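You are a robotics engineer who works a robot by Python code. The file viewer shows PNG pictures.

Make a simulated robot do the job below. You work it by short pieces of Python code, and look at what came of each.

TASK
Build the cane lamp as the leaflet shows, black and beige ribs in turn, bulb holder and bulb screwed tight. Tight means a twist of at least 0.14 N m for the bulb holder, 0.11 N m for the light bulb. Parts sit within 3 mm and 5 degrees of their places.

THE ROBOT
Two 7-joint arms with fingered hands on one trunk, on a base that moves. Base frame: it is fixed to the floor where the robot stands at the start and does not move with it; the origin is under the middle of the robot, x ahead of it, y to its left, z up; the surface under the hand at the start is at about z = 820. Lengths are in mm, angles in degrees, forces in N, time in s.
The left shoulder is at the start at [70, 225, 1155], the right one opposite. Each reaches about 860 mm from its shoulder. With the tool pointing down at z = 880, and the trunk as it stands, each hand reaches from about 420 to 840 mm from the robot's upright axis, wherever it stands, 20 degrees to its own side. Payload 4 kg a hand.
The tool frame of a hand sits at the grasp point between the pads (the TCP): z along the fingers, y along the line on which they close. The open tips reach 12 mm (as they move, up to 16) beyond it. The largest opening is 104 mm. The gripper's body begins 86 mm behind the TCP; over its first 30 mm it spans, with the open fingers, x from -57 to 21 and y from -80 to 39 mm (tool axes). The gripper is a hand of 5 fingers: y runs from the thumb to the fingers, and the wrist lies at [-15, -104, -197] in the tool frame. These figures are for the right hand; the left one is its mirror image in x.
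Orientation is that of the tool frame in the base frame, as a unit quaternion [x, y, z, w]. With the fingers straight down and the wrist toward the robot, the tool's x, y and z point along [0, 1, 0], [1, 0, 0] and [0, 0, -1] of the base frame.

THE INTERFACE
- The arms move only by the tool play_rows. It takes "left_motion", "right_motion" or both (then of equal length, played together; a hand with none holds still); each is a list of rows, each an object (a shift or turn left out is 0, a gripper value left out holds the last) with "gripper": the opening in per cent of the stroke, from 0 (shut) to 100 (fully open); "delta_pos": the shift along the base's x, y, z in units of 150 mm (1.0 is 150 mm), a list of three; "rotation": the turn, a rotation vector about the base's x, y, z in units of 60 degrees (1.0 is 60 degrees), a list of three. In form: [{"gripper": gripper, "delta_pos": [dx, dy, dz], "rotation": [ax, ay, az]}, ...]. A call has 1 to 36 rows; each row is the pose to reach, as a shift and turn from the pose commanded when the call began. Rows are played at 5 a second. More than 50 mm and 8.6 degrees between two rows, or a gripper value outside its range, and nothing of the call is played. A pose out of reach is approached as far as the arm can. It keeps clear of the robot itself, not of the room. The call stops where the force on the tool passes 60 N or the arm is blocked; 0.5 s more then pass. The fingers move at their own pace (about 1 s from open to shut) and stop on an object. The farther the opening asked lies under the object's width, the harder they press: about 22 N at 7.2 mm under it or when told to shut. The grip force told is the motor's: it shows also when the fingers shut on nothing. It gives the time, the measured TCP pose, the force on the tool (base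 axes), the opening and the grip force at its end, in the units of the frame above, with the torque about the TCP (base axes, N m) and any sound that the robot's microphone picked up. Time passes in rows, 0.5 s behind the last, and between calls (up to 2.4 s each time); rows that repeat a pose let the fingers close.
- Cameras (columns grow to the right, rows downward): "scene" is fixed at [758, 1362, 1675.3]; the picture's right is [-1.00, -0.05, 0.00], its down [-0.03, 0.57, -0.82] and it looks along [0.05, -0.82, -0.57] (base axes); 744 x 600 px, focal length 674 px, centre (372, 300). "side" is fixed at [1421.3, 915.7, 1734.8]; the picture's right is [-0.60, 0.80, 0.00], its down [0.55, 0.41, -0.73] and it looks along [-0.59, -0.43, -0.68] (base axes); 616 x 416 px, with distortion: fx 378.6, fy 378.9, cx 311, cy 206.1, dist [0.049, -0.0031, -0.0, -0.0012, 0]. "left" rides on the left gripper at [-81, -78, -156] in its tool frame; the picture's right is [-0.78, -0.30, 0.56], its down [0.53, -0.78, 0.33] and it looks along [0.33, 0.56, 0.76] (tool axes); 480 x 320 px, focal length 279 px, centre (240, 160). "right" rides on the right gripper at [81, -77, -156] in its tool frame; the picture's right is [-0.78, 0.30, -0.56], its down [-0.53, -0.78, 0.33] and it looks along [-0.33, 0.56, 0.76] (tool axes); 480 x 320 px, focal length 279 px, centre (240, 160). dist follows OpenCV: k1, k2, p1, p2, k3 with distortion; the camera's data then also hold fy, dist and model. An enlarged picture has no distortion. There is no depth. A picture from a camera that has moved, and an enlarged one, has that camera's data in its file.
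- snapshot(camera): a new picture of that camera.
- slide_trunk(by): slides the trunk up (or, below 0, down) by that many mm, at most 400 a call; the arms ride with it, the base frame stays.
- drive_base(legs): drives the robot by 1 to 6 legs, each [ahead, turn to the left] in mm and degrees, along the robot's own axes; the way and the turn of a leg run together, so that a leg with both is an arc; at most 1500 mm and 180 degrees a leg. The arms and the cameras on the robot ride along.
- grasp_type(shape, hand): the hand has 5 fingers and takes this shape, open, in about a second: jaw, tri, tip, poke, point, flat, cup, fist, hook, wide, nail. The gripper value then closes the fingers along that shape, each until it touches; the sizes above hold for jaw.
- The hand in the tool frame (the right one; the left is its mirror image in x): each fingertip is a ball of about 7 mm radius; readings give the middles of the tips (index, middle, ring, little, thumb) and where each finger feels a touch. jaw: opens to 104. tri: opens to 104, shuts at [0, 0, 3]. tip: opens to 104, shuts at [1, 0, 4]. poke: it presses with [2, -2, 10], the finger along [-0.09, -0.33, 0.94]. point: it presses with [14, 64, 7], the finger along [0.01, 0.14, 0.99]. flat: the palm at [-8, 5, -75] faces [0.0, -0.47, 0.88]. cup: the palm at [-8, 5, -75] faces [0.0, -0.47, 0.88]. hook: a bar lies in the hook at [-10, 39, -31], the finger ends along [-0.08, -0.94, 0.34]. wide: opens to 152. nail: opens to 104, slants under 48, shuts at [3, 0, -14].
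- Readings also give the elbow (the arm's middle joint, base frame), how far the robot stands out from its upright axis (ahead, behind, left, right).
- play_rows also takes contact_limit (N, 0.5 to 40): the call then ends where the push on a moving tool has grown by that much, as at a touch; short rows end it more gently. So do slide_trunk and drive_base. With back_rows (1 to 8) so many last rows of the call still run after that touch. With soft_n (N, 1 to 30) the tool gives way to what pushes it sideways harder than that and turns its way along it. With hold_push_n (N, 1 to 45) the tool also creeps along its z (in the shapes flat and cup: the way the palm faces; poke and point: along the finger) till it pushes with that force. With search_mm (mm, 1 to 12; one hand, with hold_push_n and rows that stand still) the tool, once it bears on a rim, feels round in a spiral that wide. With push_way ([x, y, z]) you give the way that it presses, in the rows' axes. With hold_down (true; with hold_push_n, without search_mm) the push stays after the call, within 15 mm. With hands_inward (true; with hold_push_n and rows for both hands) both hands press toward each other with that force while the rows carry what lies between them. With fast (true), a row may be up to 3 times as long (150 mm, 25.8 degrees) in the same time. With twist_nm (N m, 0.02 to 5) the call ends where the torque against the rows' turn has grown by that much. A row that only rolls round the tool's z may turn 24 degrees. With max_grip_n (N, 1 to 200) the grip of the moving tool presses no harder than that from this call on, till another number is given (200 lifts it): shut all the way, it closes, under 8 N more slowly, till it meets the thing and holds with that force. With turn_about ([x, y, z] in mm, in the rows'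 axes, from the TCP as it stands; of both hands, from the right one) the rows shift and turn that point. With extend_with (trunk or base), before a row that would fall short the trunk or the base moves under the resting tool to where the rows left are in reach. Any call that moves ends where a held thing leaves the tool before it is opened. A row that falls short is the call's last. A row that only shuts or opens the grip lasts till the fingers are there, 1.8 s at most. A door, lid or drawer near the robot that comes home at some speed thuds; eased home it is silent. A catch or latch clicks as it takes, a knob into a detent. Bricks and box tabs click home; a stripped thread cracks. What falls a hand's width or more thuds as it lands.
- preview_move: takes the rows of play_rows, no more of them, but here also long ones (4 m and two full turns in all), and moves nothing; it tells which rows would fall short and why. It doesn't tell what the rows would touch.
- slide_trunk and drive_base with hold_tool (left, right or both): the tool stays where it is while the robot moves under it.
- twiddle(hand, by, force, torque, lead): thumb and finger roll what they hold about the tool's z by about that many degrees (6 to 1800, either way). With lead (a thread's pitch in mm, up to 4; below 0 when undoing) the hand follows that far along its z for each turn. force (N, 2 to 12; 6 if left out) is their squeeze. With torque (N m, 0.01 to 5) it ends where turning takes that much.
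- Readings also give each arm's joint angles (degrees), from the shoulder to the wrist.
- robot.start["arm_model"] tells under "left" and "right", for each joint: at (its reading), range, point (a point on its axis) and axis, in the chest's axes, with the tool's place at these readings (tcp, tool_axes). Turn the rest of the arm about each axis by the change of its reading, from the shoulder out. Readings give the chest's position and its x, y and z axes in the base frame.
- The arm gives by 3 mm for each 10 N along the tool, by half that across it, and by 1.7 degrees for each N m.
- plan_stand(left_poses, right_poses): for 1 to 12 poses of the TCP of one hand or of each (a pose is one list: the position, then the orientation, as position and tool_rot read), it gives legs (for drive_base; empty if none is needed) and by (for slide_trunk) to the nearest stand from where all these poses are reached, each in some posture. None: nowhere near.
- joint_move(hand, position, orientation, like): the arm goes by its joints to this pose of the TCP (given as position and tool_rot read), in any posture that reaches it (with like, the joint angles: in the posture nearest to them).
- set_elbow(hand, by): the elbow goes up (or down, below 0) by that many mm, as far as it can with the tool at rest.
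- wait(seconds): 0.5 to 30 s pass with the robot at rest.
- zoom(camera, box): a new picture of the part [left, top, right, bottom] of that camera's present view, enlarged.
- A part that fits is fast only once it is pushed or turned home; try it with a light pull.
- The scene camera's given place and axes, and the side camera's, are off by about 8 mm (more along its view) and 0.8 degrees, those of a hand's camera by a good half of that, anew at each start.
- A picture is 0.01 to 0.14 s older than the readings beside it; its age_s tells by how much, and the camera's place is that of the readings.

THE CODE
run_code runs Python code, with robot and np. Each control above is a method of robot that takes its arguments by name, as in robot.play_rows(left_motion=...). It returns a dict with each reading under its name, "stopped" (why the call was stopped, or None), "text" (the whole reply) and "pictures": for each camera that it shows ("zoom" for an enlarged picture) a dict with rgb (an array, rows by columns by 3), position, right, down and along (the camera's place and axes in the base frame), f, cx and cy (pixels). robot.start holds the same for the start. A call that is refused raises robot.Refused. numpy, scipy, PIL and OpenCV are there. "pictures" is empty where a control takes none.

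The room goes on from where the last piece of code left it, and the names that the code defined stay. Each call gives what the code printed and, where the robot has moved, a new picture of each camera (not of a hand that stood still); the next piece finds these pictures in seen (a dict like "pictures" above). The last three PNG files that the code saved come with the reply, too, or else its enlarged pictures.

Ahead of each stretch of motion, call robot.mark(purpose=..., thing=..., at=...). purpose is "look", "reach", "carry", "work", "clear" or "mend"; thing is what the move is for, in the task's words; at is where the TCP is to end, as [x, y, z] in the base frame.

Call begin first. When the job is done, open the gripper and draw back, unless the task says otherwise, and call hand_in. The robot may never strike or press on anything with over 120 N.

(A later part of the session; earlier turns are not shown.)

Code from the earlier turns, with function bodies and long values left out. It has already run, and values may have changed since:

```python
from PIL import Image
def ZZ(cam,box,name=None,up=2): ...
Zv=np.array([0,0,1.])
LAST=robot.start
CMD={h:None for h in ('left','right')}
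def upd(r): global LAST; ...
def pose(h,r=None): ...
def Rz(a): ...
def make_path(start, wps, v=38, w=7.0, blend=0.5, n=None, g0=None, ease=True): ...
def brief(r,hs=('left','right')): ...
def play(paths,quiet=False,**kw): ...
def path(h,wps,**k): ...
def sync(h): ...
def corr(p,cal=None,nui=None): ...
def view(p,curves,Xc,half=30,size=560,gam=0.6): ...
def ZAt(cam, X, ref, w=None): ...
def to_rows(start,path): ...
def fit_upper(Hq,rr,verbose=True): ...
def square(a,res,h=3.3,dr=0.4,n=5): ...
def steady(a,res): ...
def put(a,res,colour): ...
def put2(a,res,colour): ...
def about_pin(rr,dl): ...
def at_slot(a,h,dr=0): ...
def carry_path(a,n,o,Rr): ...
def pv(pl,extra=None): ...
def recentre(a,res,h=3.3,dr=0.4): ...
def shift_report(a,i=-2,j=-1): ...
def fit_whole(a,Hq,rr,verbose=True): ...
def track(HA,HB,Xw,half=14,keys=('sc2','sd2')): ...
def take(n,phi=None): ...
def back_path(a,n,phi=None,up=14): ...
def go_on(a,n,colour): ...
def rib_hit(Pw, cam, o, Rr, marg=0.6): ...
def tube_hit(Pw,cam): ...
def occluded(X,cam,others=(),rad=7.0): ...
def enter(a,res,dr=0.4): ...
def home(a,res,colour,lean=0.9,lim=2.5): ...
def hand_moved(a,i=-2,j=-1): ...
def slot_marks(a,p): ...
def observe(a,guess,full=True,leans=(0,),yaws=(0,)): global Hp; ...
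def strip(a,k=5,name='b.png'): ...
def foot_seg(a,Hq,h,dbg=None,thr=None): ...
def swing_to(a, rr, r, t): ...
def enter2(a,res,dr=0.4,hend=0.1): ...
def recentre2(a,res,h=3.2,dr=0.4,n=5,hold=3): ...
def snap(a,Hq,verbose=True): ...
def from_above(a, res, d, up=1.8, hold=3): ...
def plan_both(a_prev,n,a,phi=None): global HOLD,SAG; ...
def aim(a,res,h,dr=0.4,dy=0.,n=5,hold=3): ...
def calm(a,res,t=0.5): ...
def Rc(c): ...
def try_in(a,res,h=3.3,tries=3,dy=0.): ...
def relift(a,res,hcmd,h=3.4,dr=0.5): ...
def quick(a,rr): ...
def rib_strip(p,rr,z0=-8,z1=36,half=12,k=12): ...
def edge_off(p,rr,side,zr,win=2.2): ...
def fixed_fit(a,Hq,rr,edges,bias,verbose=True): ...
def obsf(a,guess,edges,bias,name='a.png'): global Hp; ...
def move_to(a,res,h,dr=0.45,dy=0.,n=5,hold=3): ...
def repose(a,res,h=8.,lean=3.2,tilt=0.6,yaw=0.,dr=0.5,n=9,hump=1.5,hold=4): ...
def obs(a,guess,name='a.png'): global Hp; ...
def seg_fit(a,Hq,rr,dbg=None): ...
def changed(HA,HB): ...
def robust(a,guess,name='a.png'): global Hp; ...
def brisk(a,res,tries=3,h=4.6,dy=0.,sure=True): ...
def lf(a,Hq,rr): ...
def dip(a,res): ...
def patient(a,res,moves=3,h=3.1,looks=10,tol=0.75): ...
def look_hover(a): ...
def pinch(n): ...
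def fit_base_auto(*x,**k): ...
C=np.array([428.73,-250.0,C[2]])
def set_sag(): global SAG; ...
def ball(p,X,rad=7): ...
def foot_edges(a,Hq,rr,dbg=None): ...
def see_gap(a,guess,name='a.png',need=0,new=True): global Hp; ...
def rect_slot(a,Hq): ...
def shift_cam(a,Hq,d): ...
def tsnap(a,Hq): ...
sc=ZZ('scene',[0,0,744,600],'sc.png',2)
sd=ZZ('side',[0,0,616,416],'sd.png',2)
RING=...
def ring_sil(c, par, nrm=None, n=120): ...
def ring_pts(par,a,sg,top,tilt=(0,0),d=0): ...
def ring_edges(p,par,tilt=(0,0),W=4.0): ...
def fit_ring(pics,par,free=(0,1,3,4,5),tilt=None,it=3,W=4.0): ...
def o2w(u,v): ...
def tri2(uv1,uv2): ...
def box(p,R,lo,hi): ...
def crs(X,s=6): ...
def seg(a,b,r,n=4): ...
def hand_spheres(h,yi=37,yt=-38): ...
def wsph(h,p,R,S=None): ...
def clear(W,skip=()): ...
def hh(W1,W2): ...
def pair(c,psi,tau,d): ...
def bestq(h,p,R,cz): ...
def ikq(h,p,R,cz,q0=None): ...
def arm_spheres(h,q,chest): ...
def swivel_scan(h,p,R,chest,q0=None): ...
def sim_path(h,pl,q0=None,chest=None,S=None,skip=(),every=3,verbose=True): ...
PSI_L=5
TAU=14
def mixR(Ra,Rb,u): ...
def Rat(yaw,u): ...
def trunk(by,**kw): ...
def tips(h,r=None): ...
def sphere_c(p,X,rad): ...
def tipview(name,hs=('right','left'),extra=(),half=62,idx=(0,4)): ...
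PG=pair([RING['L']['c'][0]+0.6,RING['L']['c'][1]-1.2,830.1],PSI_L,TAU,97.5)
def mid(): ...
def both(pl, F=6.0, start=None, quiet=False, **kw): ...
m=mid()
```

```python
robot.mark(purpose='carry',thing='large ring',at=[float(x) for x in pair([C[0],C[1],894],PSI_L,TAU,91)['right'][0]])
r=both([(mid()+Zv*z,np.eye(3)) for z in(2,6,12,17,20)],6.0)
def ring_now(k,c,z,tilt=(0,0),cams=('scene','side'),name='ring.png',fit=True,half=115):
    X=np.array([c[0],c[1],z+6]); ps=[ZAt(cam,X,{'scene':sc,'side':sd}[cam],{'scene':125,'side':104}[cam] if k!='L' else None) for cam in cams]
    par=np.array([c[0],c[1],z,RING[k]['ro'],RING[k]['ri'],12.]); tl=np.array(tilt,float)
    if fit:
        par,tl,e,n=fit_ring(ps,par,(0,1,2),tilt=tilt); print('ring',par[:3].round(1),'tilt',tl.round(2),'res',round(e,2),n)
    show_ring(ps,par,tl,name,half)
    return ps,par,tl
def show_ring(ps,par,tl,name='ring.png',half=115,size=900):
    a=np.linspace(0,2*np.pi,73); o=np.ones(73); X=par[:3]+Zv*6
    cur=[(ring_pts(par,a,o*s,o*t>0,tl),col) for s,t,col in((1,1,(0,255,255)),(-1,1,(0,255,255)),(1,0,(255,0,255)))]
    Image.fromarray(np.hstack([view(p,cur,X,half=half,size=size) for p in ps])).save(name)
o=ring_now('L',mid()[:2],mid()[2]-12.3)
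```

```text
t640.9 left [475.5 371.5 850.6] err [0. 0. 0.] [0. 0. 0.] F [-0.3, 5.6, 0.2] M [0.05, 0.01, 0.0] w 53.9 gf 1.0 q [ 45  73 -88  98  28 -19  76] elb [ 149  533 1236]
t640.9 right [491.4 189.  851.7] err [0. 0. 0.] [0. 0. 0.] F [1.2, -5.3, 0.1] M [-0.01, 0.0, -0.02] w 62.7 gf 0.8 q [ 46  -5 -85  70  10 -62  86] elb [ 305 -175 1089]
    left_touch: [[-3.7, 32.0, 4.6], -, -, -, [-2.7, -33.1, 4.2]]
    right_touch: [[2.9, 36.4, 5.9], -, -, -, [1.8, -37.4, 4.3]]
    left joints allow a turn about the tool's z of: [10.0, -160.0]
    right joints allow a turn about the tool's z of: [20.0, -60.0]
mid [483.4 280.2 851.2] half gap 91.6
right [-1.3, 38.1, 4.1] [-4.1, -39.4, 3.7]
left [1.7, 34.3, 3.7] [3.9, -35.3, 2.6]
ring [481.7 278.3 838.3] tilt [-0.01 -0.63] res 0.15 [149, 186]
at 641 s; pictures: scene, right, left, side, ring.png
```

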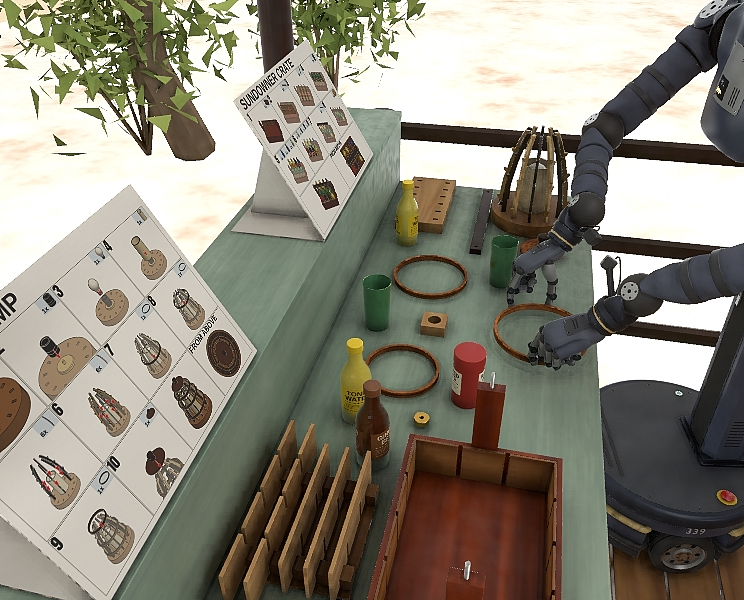

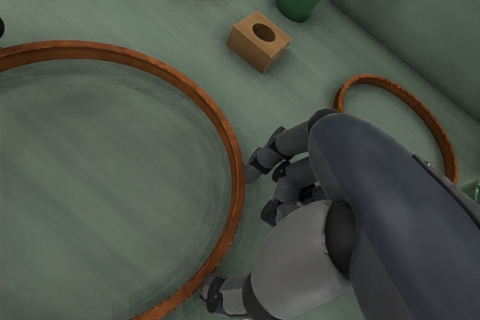

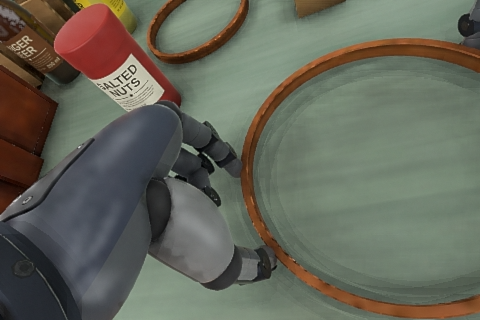

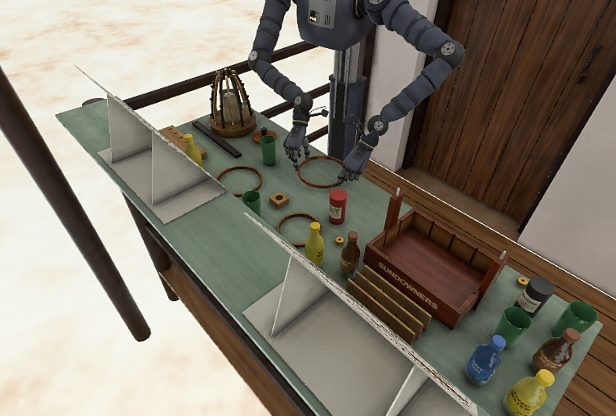

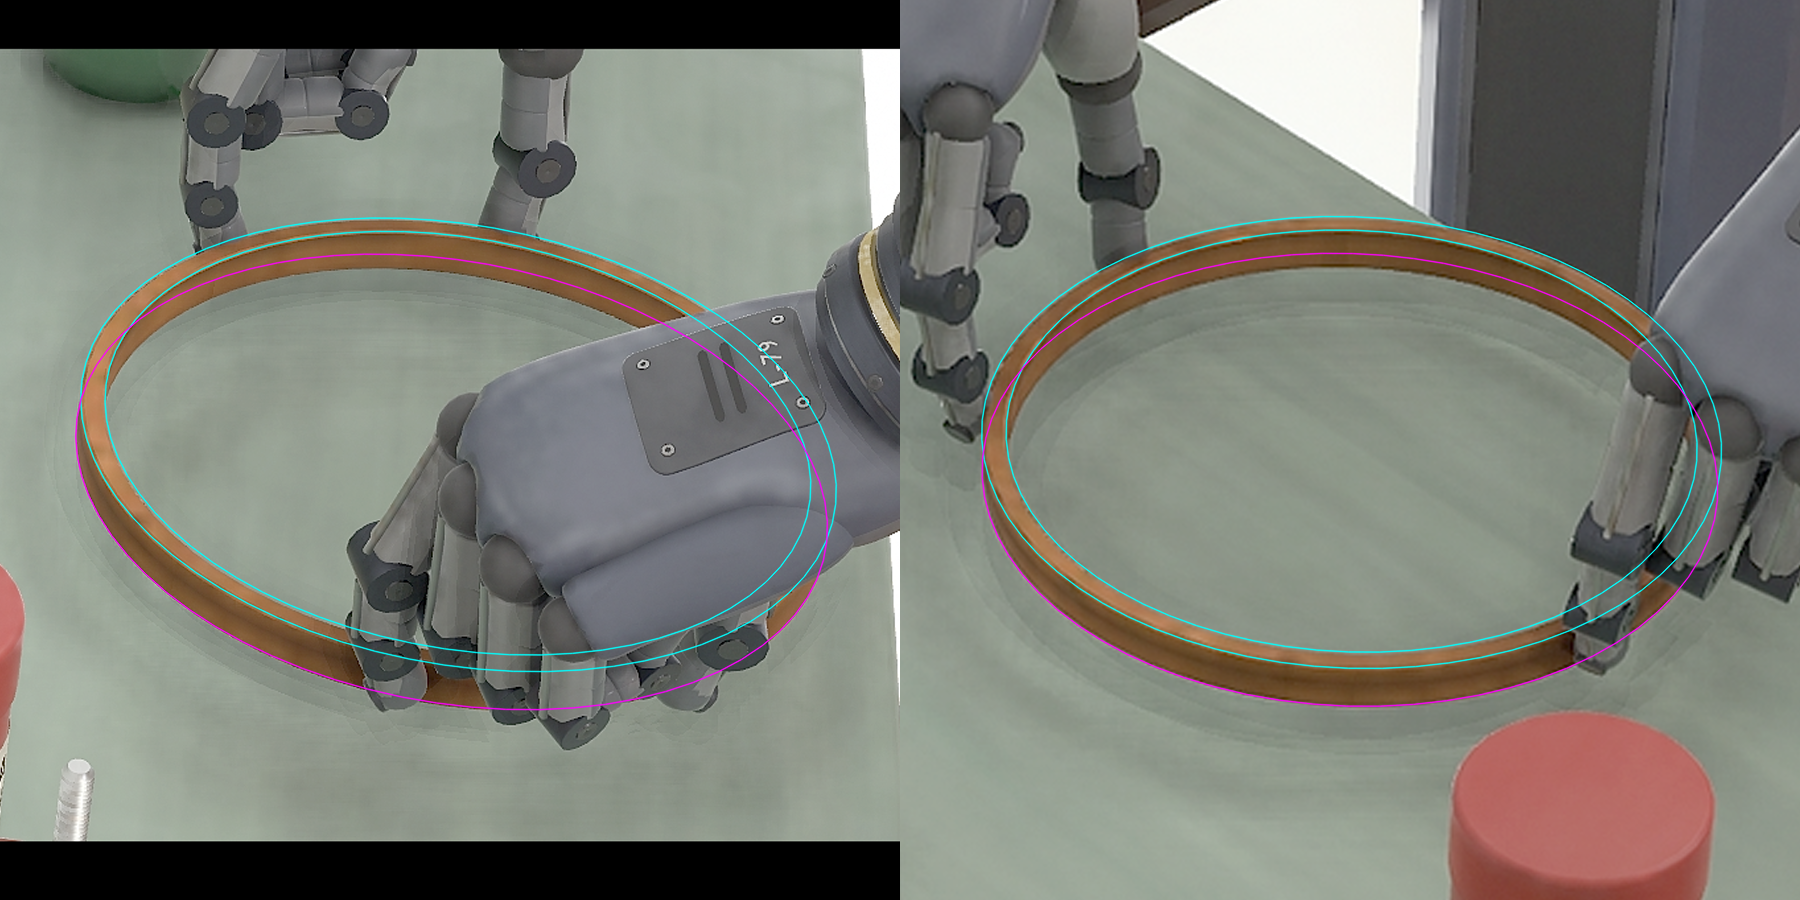

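```python
for i in range(2):
    r=upd(robot.wait(seconds=0.5)); 
    print(r['time'],[(h,r[h+'_position'],r[h+'_grip_width'],r[h+'_grasp_force'],r[h+'_wrist_force'],r[h+'_fingertips'][0],r[h+'_fingertips'][4]) for h in('right','left')])
print(r['text'])
```

```text
641.4 [('right', [491.1, 190.7, 852.1], 61.7, 0.7, [0.0, -4.5, 0.2], [-1.0, 38.4, 3.0], [-3.5, -38.6, 3.2]), ('left', [474.2, 369.1, 852.4], 59.9, 0.5, [-1.1, 4.9, -0.7], [2.0, 38.3, 4.0], [3.2, -37.7, 2.9])]
642.0 [('right', [491.1, 190.7, 852.1], 61.2, 0.3, [0.4, -4.3, -0.3], [-1.0, 38.4, 3.0], [-3.5, -38.6, 3.2]), ('left', [474.2, 369.1, 852.4], 60.6, 0.6, [-0.5, 4.6, 0.4], [2.0, 38.3, 4.0], [1.4, -38.5, 3.1])]
time: 642.0
left_position: [474.2, 369.1, 852.4]
left_tool_rot: [0.67, 0.732, -0.082, 0.089]
left_wrist_force: [-0.5, 4.6, 0.4]
left_mean force: [-0.42, 5.11, 0.06]
left_moment: [0.01, 0.02, 0.02]
left_grip_width: 60.6
left_grasp_force: 0.6
left_shape: tip
left_fingertips: [[2.0, 38.3, 4.0], [7.8, -3.2, -49.1], [24.8, -5.6, -57.0], [37.5, -7.4, -63.3], [1.4, -38.5, 3.1]]
left_touch: [[-3.3, 35.6, 4.6], -, -, -, [-2.1, -35.5, 4.4]]
left_joint angles: [44.9, 72.9, -87.5, 97.9, 27.8, -19.2, 76.6]
left_elbow: [152.8, 535.3, 1234.9]
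right_position: [491.1, 190.7, 852.1]
right_tool_rot: [0.671, 0.732, 0.082, -0.087]
right_wrist_force: [0.4, -4.3, -0.3]
right_mean force: [0.35, -4.96, 0.01]
right_moment: [-0.04, 0.0, -0.01]
right_grip_width: 61.2
right_grasp_force: 0.3
right_shape: tip
right_fingertips: [[-1.0, 38.4, 3.0], [-7.6, -4.2, -49.0], [-24.7, -6.3, -56.6], [-36.3, -8.0, -63.0], [-3.5, -38.6, 3.2]]
right_touch: [[3.9, 36.1, 4.8], -, -, -, [2.0, -37.1, 4.1]]
right_joint angles: [45.6, -5.4, -84.9, 69.9, 10.3, -62.3, 86.4]
right_elbow: [304.7, -174.9, 1088.7]
trunk travel left (down, up): [-813.0, 127.0]
robot x, y, heading: [-0.7, 0.5, -0.3]
stands out: [548.0, 270.0, 599.0, 308.0]
chest position: [-0.4, 0.2, 1317.2]
chest axes: [[1.0, 0.0, -0.0002], [0.0, 1.0, -0.0003], [0.0002, 0.0003, 1.0]]
at 642 s; pictures: scene, left, side
```

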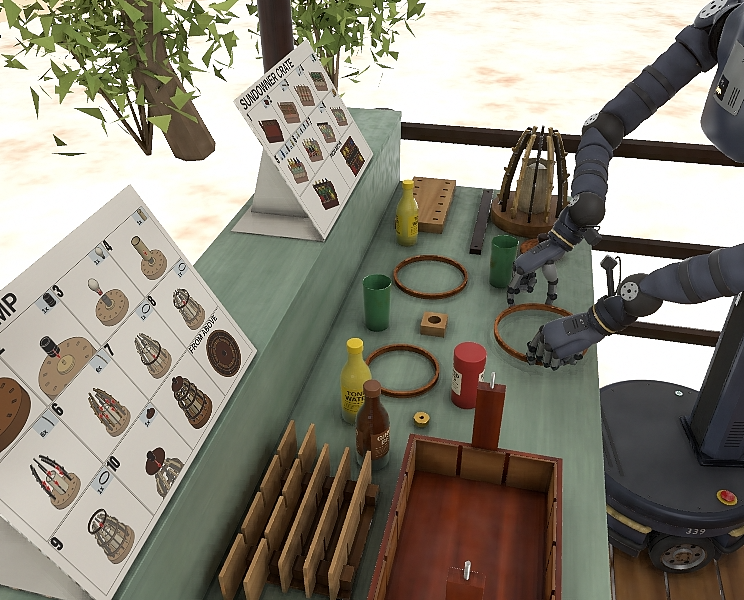

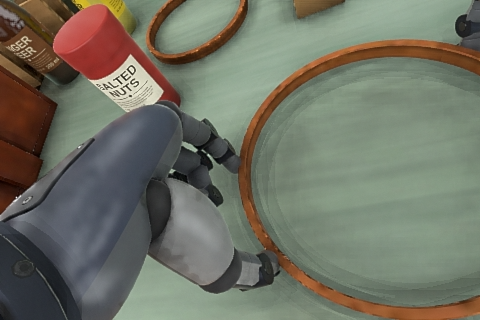

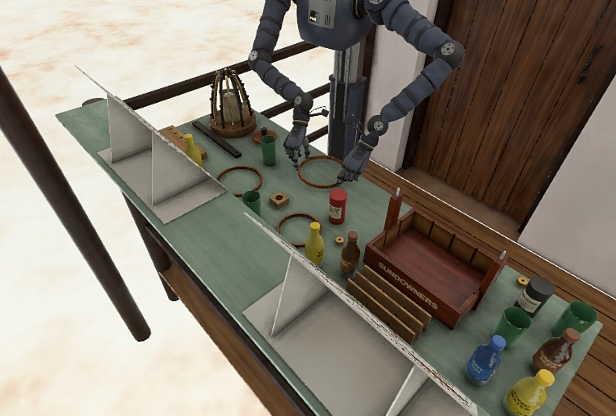

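```python
sync('left');sync('right')
o=ring_now('L',[481.7,278.3],838.3)
print(mid())
tipview('tips.png',half=55)
m=mid(); Ri=np.eye(3)
def pair_paths(pl,m):
    return {h:[(p+R@(CMD[h][0]-m),R@CMD[h][1],None) for p,R,*_ in pl] for h in('right','left')}
offL=np.r_[o[1][:2],0]-m*[1,1,0]
tgt=np.array([C[0],C[1],1088.])-offL
Rt=Rz(-8)
for dz in(0,110):
    m2=m+Zv*dz
    pl=make_path((m2,Ri),[(np.array([m[0]-4,m[1]-20,1000.]),Ri),(np.array([455,40,1095.]),Rz(-4)),(tgt,Rt)],v=30,w=4,blend=0.5)
    print('trunk',dz,len(pl))
    PP=pair_paths(pl,m)
    for h in PP: sim_path(h,PP[h],chest=np.array(LAST['chest position'])+Zv*dz,every=4)
```

```text
ring [481.2 279.4 838.8] tilt [-0.35 -0.46] res 0.16 [148, 182]
[482.65 279.9  852.25]
right [[529.4, 193.8, 849.1], [452.9, 184.7, 848.0]]
left [[512.3, 373.5, 848.0], [435.8, 366.3, 849.1]]
trunk 0 25
0 [491 190 859] e0 m18 [ 46  -5 -84  71  10 -64  86] [ 305 -176 1091] arm 49.0 lamp hand 36.7 cup1
4 [487 170 965] e0 m23 [ 52   0 -79  89  17 -79  83] [ 333 -204 1118] arm 29.8 lamp hand 61.4 cup1
8 [ 476   91 1034] e0 m26 [ 56  12 -73 109  25 -89  83] [ 344 -275 1140] arm 35.7 lamp hand 104.6 cup1
12 [ 462  -19 1075] e0 m18 [ 58  31 -68 126  34 -91  83] [ 322 -377 1168] arm 97.2 lamp hand 136.0 lamp
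16 [ 448 -133 1092] e0 m8 [ 57  54 -62 136  44 -82  79] [ 248 -482 1211] arm 162.6 lamp hand 56.0 lamp
20 [ 436 -251 1090] e0 m8 [ 50  81 -57 136  54 -60  68] [ 130 -548 1281] arm 186.5 lamp hand 31.7 lamp
24 [ 426 -339 1088] e0 m13 [ 47  97 -59 131  66 -42  53] [  59 -554 1341] arm 213.3 lamp hand 57.7 lamp
0 [474 368 860] e0 m45 [ 45  74 -87  99  29 -20  76] [ 150  537 1239] arm 227.7 can hand 96.1 can
4 [471 348 966] e0 m29 [ 56  83 -85 115  46 -32  64] [ 122  550 1284] arm 290.9 can hand 123.8 can
8 [ 464  269 1035] e0 m16 [ 61  79 -78 128  47 -51  71] [ 145  545 1280] arm 357.6 can hand 196.6 can
12 [ 455  160 1075] e0 m10 [ 66  61 -75 134  44 -72  82] [ 231  506 1250] arm 353.8 cup1 hand 167.3 cup1
16 [ 447   46 1092] e0 m13 [ 70  38 -78 131  41 -87  93] [ 327  414 1230] arm 334.4 post hand 162.2 cup1
20 [ 440  -72 1090] e0 m22 [ 74  16 -83 120  39 -93 100] [ 380  297 1229] arm 264.2 lamp hand 134.7 lamp
24 [ 434 -160 1088] e0 m23 [ 76   1 -86 106  39 -92 103] [ 390  210 1240] arm 214.6 lamp hand 59.0 lamp
trunk 110 22
0 [490 187 968] e0 m18 [ 46  -5 -84  72  10 -64  86] [ 305 -178 1200] arm 115.8 lamp hand 74.2 cup1
4 [ 478  105 1028] e0 m34 [ 47  11 -80  96  14 -75  85] [ 312 -266 1206] arm 108.1 lamp hand 100.8 cup1
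8 [ 464   -1 1070] e0 m28 [ 47  29 -76 116  19 -78  84] [ 291 -367 1227] arm 140.0 lamp hand 142.4 cup1
12 [ 451 -111 1090] e0 m16 [ 45  49 -71 128  25 -71  81] [ 236 -463 1270] arm 181.7 lamp hand 66.4 lamp
16 [ 438 -225 1091] e0 m14 [ 41  72 -68 130  31 -53  77] [ 155 -532 1340] arm 183.2 lamp hand 32.4 lamp
20 [ 427 -332 1088] e0 m20 [ 38  88 -69 124  40 -33  68] [  93 -554 1409] arm 210.4 lamp hand 52.7 lamp
21 [ 426 -339 1088] e0 m20 [ 37  89 -69 124  41 -32  67] [  90 -554 1413] arm 213.3 lamp hand 57.7 lamp
0 [474 366 968] e0 m45 [ 45  73 -87  99  28 -20  76] [ 150  536 1348] arm 288.2 post hand 115.1 can
4 [ 465  284 1028] e0 m28 [ 47  73 -82 116  27 -38  80] [ 156  535 1350] arm 348.8 can hand 185.1 can
8 [ 457  178 1070] e0 m18 [ 49  61 -79 126  26 -58  84] [ 206  505 1316] arm 356.0 cup1 hand 172.1 cup1
12 [ 449   68 1091] e0 m18 [ 51  42 -79 126  23 -76  88] [ 274  432 1270] arm 345.1 cup1 hand 161.0 cup1
16 [ 442  -46 1091] e0 m27 [ 53  21 -81 117  19 -86  91] [ 321  326 1238] arm 281.3 lamp hand 155.2 lamp
20 [ 435 -153 1088] e0 m26 [ 53   3 -84 102  17 -88  93] [ 336  221 1232] arm 217.8 lamp hand 64.4 lamp
21 [ 434 -160 1088] e0 m25 [ 53   2 -84 101  17 -87  93] [ 336  215 1232] arm 214.6 lamp hand 59.0 lamp
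at 642 s; pictures: ring.png, tips.png
```

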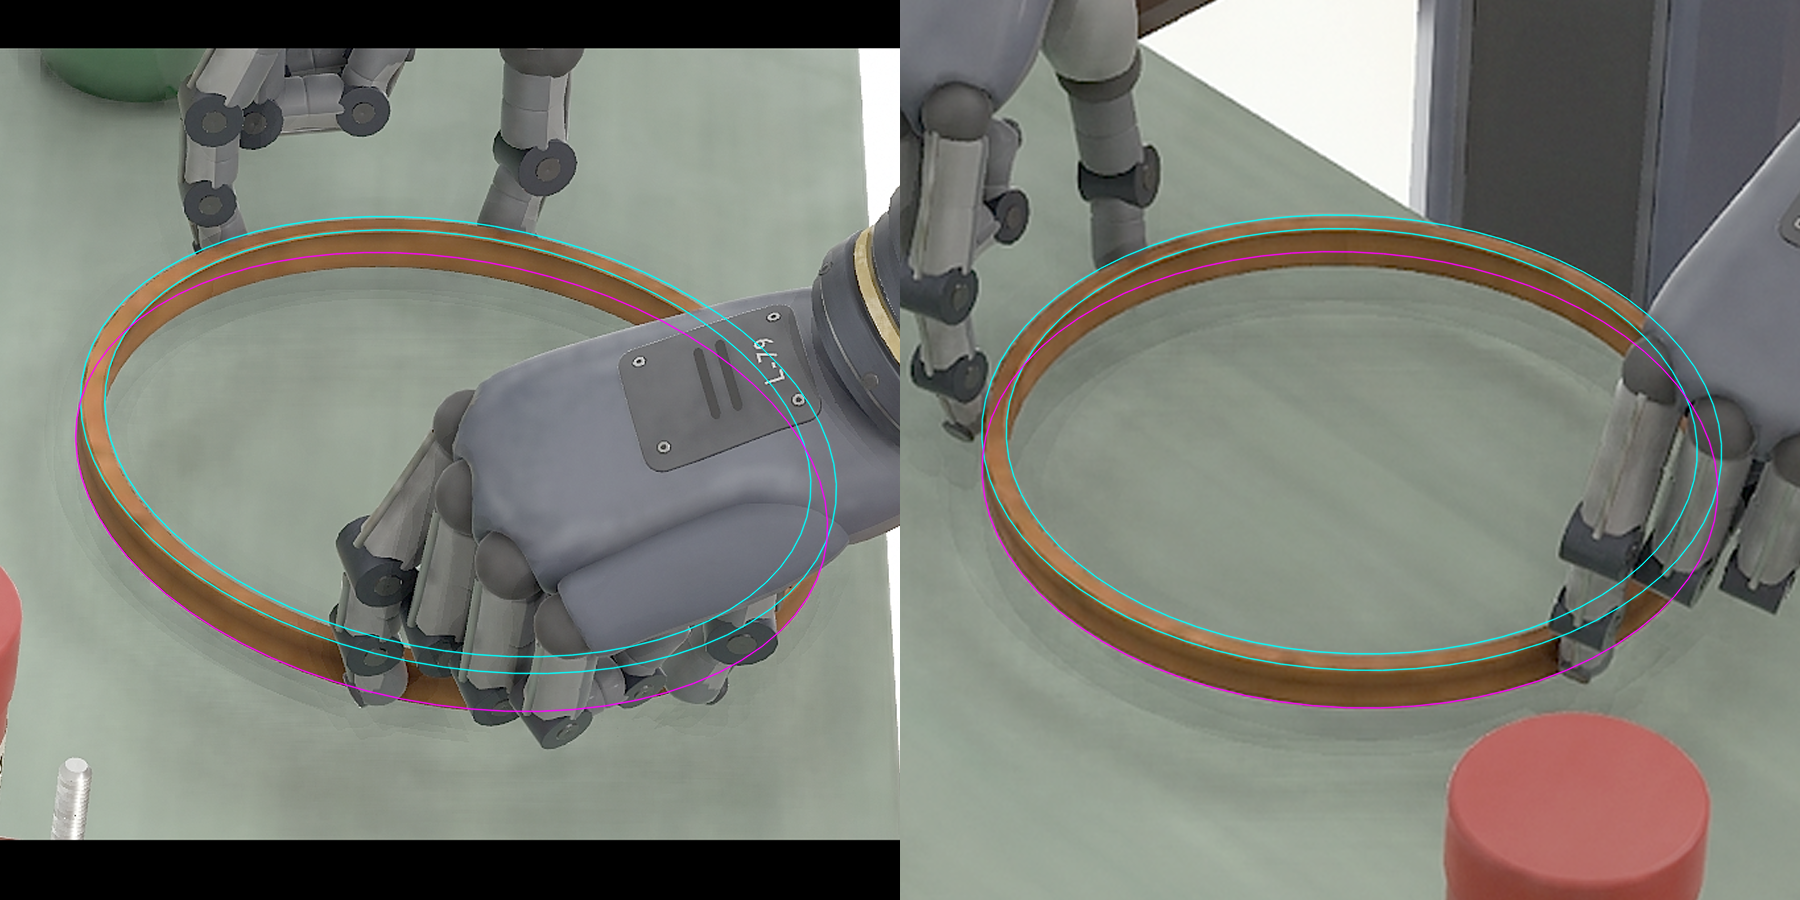

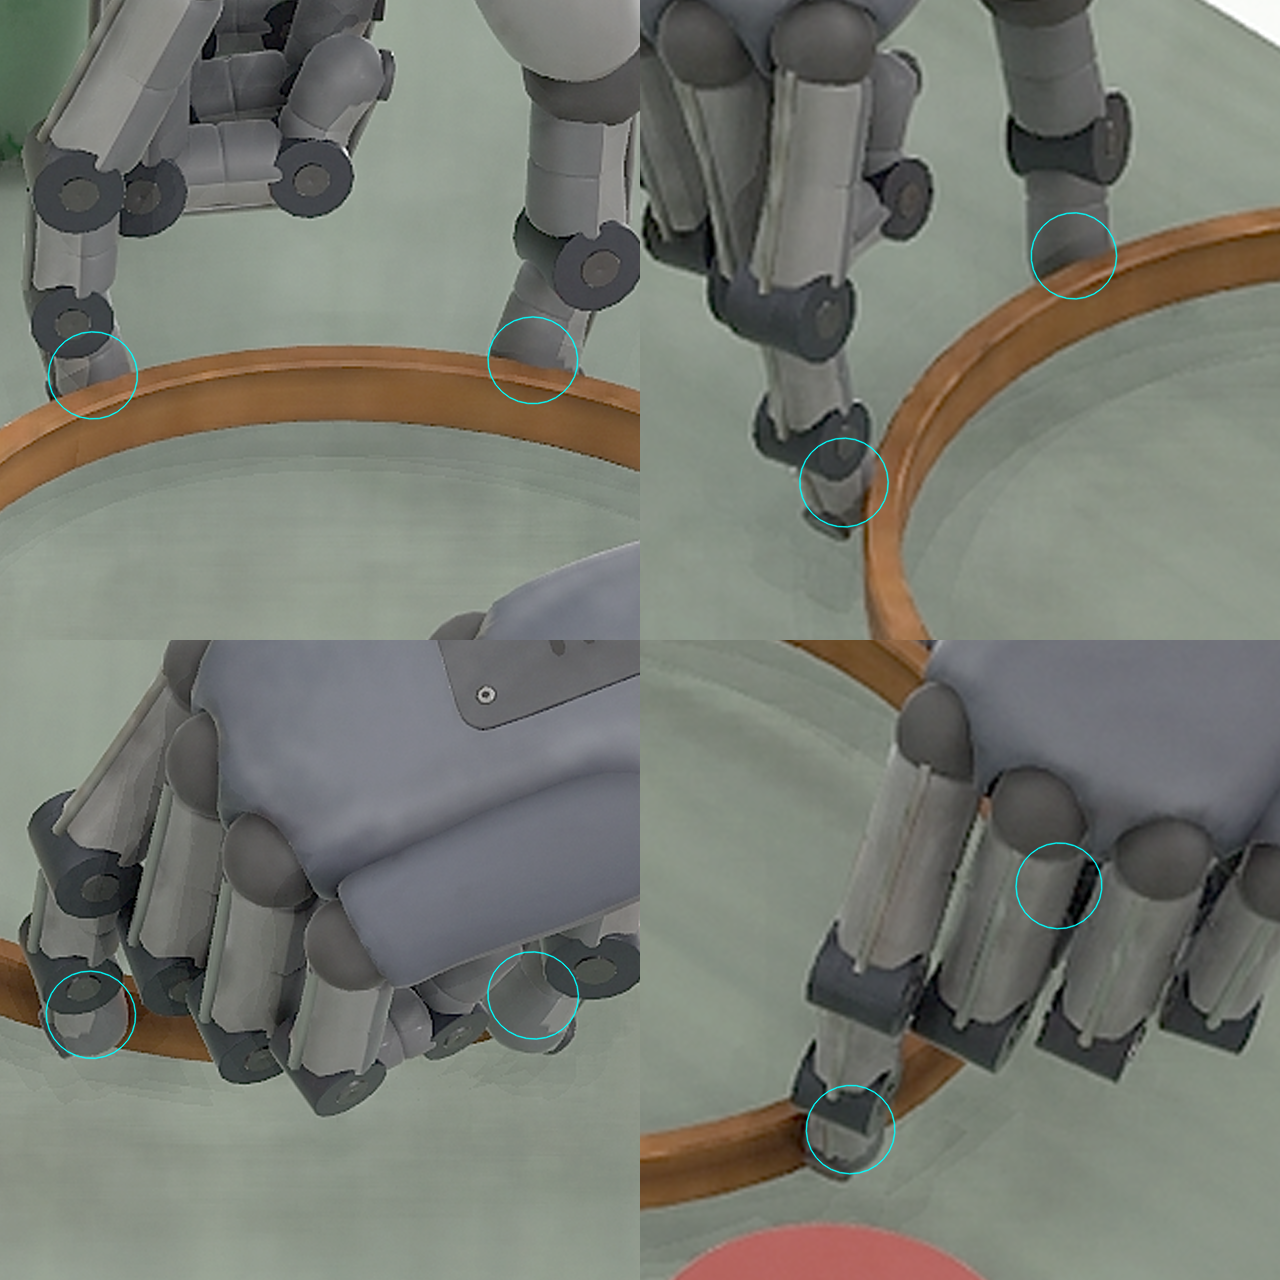

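```python
r=trunk(110); sync('left'); sync('right')
for h in('right','left'): print(h,tips(h)[[0,4]].round(1).tolist())
o=ring_now('L',[481.2,279.4],948.8,tilt=(-0.3,-0.5)); print(mid())
```

```text
t643.9 left [474.7 369.9 960.8] err [ 0.5  0.8 -1.6] [0.01 0.01 0.08] F [-0.5, 4.9, -0.2] M [0.03, -0.02, 0.03] w 61.0 gf 0.6 q [ 44  73 -87  98  28 -19  76] elb [ 151  537 1345]
t643.9 right [491.  190.4 961. ] err [-0.1 -0.3 -1.1] [0. 0. 0.] F [-0.1, -5.3, -0.5] M [-0.02, 0.0, 0.03] w 58.4 gf 0.9 q [ 46  -5 -85  70  10 -62  86] elb [ 307 -173 1200]
    left_touch: [[-2.5, 37.6, 5.3], -, -, -, [-1.3, -37.0, 3.8]]
    right_touch: [[3.5, 35.0, 5.0], -, -, -, [2.0, -34.7, 3.8]]
chest 1317.2 -> [0.7, -0.3, 1427.3]
right [[526.8, 193.4, 957.1], [453.7, 183.7, 958.2]]
left [[512.8, 374.3, 956.4], [436.3, 368.4, 957.1]]
ring [481.2 280.  947.3] tilt [-0.31 -0.58] res 0.16 [101, 144]
[482.85 280.15 960.9 ]
at 644 s; pictures: scene, right, left, side, ring.png
```

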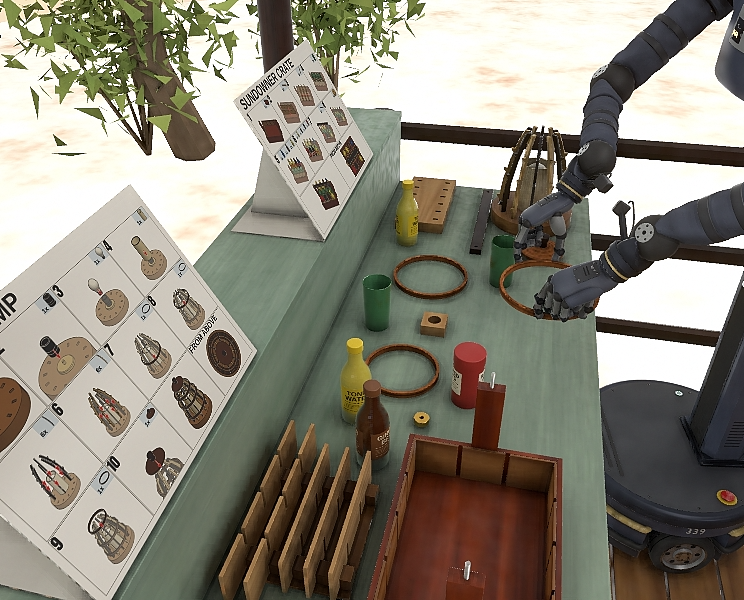

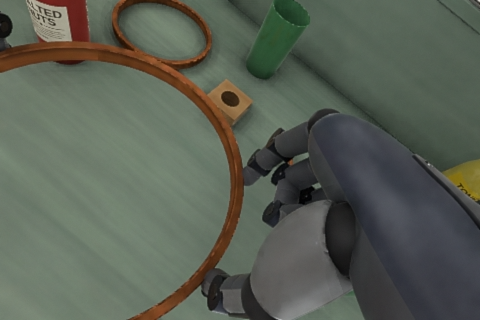

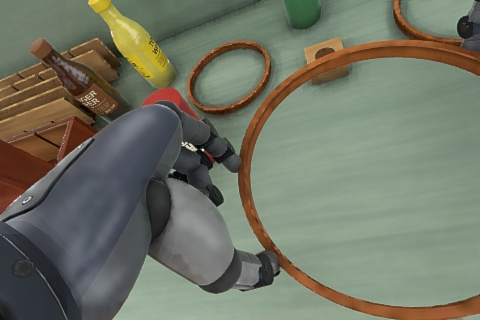

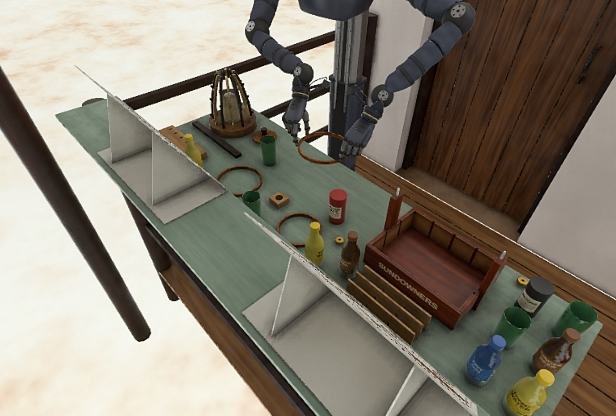

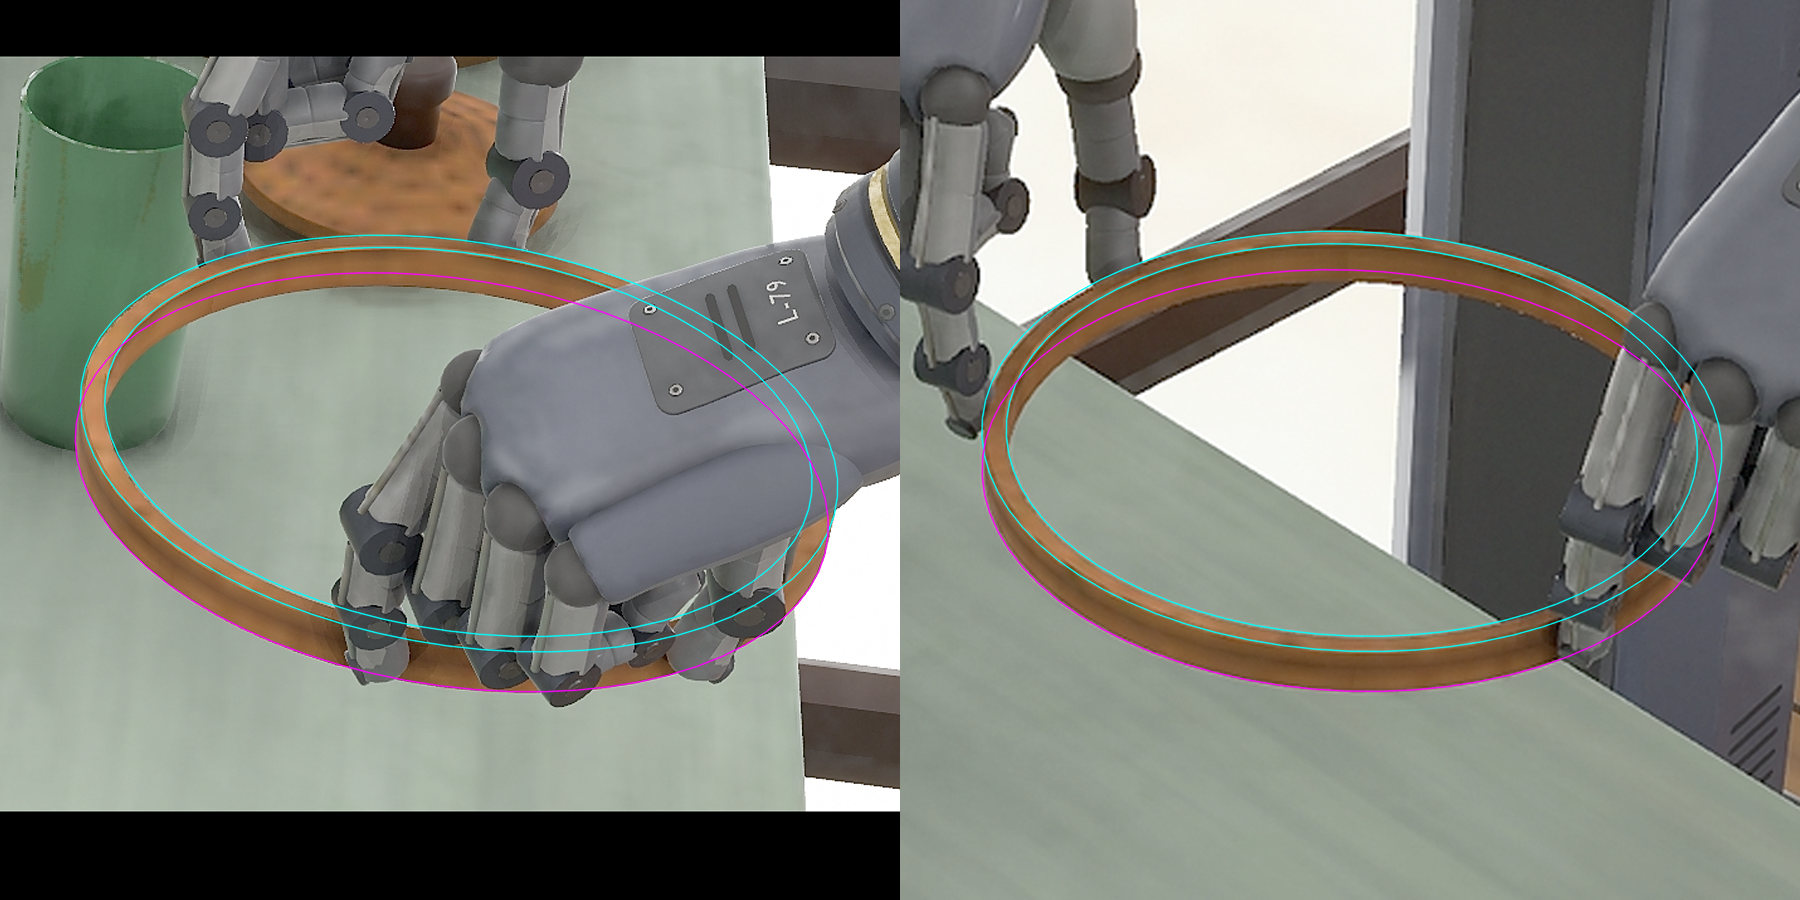

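```python
def inhand(k,par,tl):
    out={}
    for h in('right','left'):
        p=ZZ(h,[0,0,480,320]); q,t,e,n=fit_ring([p],par,(0,1,2),tilt=tl,W=3.0)
        c=corr(p)
        # ring's top outer edge next to the two tips, height in the camera-fixed tool frame
        Rc=np.array([p['right'],p['down'],p['along']]); pt,Rt=pose(h)
        ang=np.arctan2(*(pt-q[:3])[[1,0]])+np.array([-0.39,0.39])
        P=ring_pts(q,ang,np.ones(2),np.ones(2)>0,t)
        cam0=np.array([81 if h=='right' else -81,-77.5,-156.]); s=1 if h=='right' else -1
        A=np.array([[-0.78,0.30*s,-0.56*s],[-0.53*s,-0.78,0.33],[-0.33*s,0.56,0.76]]); U,_,V=np.linalg.svd(A); A=U@V
        T=((P-p['position'])@Rc.T)@A+cam0
        print(h,'ring',q[:3].round(2),t.round(2),'res',round(e,2),n,'edge in tool',T.round(2).tolist())
        out[h]=p
    return out
H1=inhand('L',o[1],o[2]); o1=o
r=upd(robot.wait(seconds=1.0)); print(r['time'],[(h,r[h+'_position'],r[h+'_grip_width'],r[h+'_mean force']) for h in('right','left')])
o=ring_now('L',o[1][:2],o[1][2],tilt=o[2]); H2=inhand('L',o[1],o[2])
Image.fromarray(np.vstack([np.hstack([H[h]['rgb'] for h in('left','right')]) for H in(H1,H2)])).save('hc.png')
```

```text
right ring [480.76 279.68 946.56] [-0.19 -1.13] res 0.08 [106] edge in tool [[1.31, -37.1, 2.44], [3.34, 34.5, 1.65]]
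left ring [481.13 279.83 948.86] [-0.04 -0.52] res 0.08 [139] edge in tool [[-2.36, 35.42, 0.42], [-1.01, -36.19, 0.88]]
644.9 [('right', [491.4, 190.3, 962.3], 61.1, [0.16, -4.62, -0.14]), ('left', [474.9, 368.9, 961.7], 60.9, [-0.27, 5.0, -0.18])]
ring [481.  279.5 947.8] tilt [-0.2  -0.69] res 0.15 [103, 141]
right ring [479.88 278.2  947.84] [-0.33 -1.16] res 0.09 [110] edge in tool [[0.94, -36.05, 1.53], [4.23, 35.5, 0.94]]
left ring [480.23 280.83 949.91] [ 0.09 -0.61] res 0.08 [137] edge in tool [[-2.77, 36.08, 0.43], [-0.7, -35.52, 0.78]]
at 645 s; pictures: scene, side, ring.png, hc.png
```

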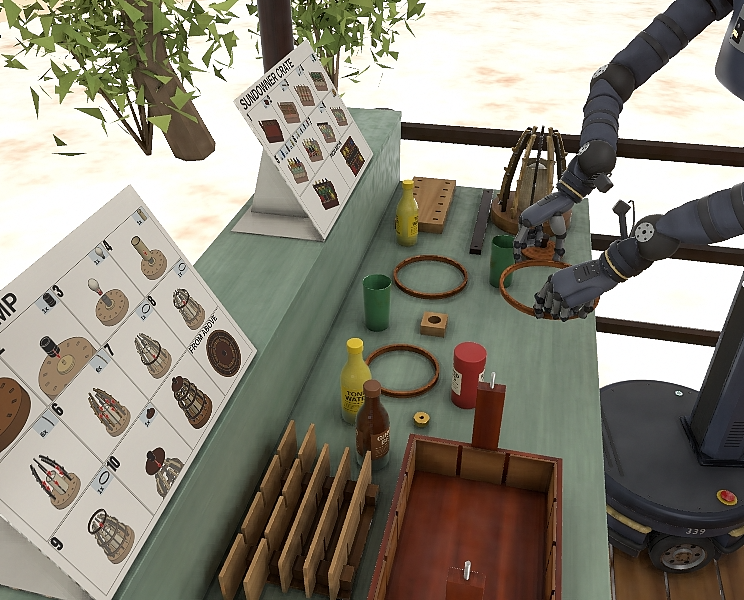

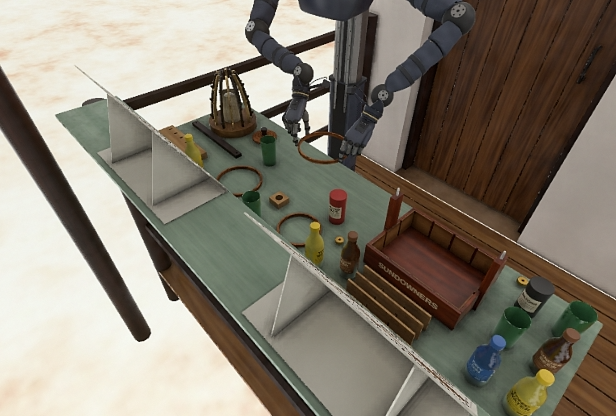

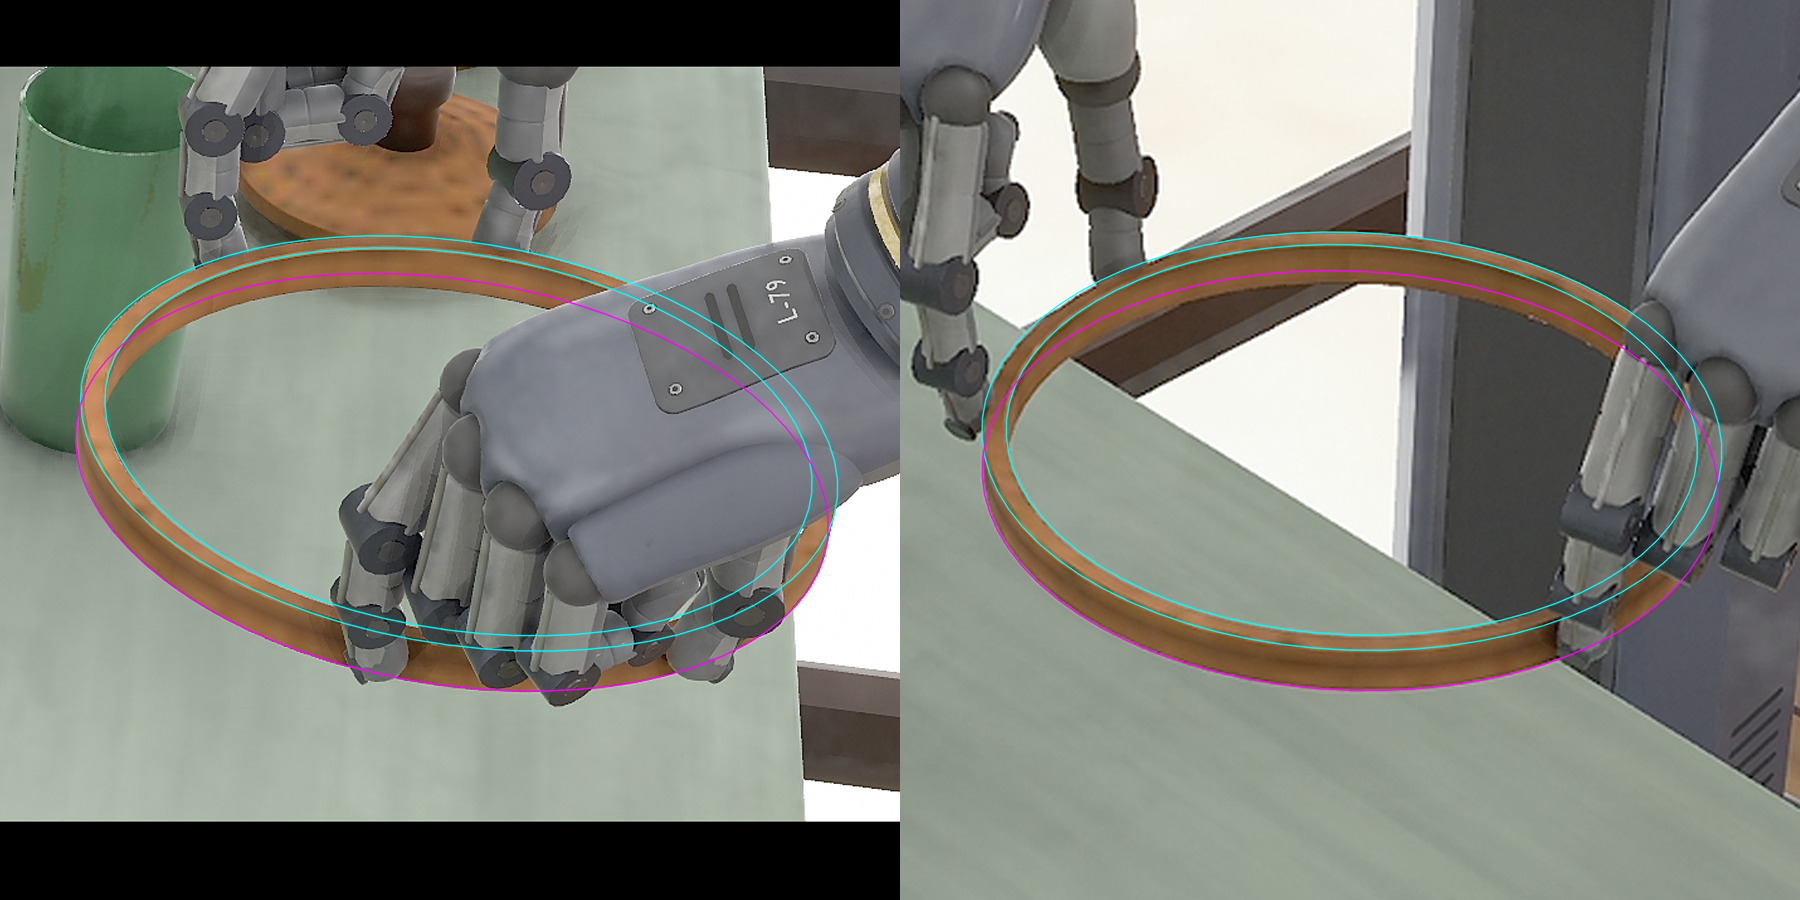

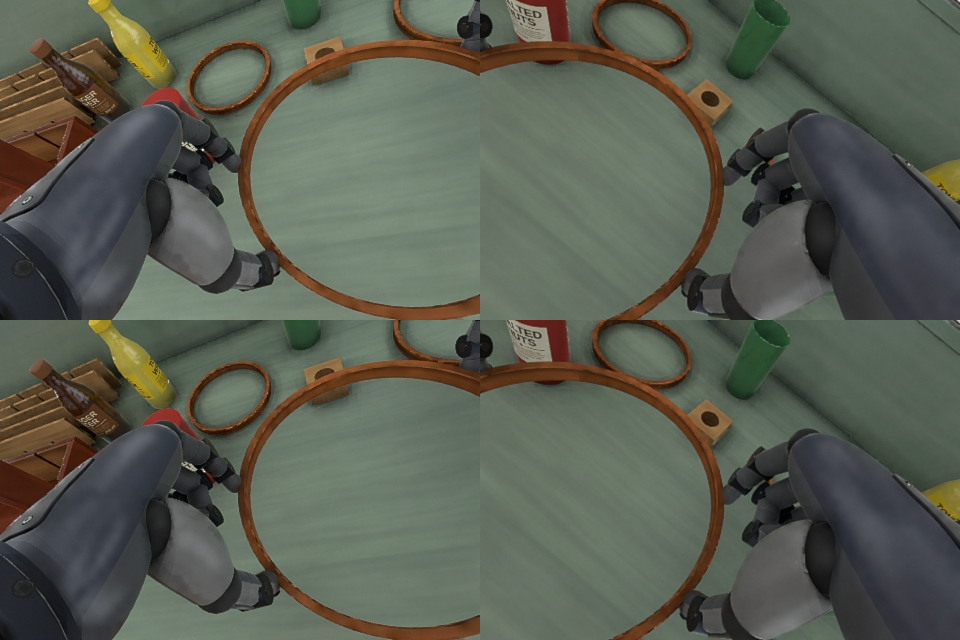

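```python
sync('left'); sync('right'); m=mid(); offL=o[1][:3]-m; print(offL)
tgt=np.array([C[0],C[1],1078.])-Rz(-8)@offL
pl=make_path((m,Ri),[(np.array([m[0]-6,m[1]-50,1020.]),Ri),(np.array([455,30,1097.]),Rz(-4)),(np.array([tgt[0]+6,tgt[1]+70,1098.]),Rz(-7.5)),(tgt,Rz(-8))],v=22,w=4,blend=0.5)
PP=pair_paths(pl,m); print(len(pl))
t=robot.preview_move(left_motion=to_rows(CMD['left'],PP['left']),right_motion=to_rows(CMD['right'],PP['right']))['text'].split('\n')[0]; print(t)
if t.startswith('every') and len(pl)<=36:
    r=both(pl,6.5)
    o=ring_now('L',C[:2],1078,tilt=o[2],fit=False); H2=inhand('L',o[1],o[2])
```

```text
[ -2.17  -0.07 -14.2 ]
29
every row is in reach
t651.2 left [ 433.8 -207.1 1092.5] err [0. 0. 0.] [0. 0. 0.] F [0.3, 0.1, 0.5] M [-0.01, -0.01, -0.04] w 61.2 gf 0.0 q [ 51  -7 -81  92  14 -88  90] elb [ 325  166 1223]
t651.2 right [ 426.3 -294.8 1093.1] err [0. 0. 0.] [0. 0. 0.] F [0.5, -1.3, -0.4] M [0.0, 0.01, 0.0] w 64.3 gf 0.0 q [ 33  84 -62 128  36 -40  73] elb [ 107 -552 1390]
    left joints allow a turn about the tool's z of: [80.0, -20.0]
    right joints allow a turn about the tool's z of: [120.0, -20.0]
    heard: thud
mid [ 430.  -251.  1092.8] half gap 44.0
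right [0.1, 38.1, 4.2] [0.4, -39.0, 3.2]
left [0.5, 38.5, 3.3] [0.1, -39.0, 2.7]
Traceback (most recent call last):
  File "code264", line 8, in <module>
    o=ring_now('L',C[:2],1078,tilt=o[2],fit=False); H2=inhand('L',o[1],o[2])
                                                       ~~~~~~^^^^^^^^^^^^^^^
  File "code263", line 5, in inhand
    p=ZZ(h,[0,0,480,320]); q,t,e,n=fit_ring([p],par,(0,1,2),tilt=tl,W=3.0)
                                   ~~~~~~~~^^^^^^^^^^^^^^^^^^^^^^^^^^^^^^^
  File "code246", line 43, in fit_ring
    r=least_squares(f,np.r_[par[list(free)],tl if tilt is not None else []],loss='cauchy',f_scale=0.3)
  File "code246", line 42, in f
    return np.concatenate([np.einsum('ij,ij->i',proj(c,ring_pts(q,e[:,0],e[:,1],e[:,2]>0,t))-e[:,3:5],e[:,5:7])/s for c,e,s in Ed if len(e)])
           ~~~~~~~~~~~~~~^^^^^^^^^^^^^^^^^^^^^^^^^^^^^^^^^^^^^^^^^^^^^^^^^^^^^^^^^^^^^^^^^^^^^^^^^^^^^^^^^^^^^^^^^^^^^^^^^^^^^^^^^^^^^^^^^^^^
ValueError: need at least one array to concatenate
at 651 s; pictures: scene, right, left, side, ring.png
```

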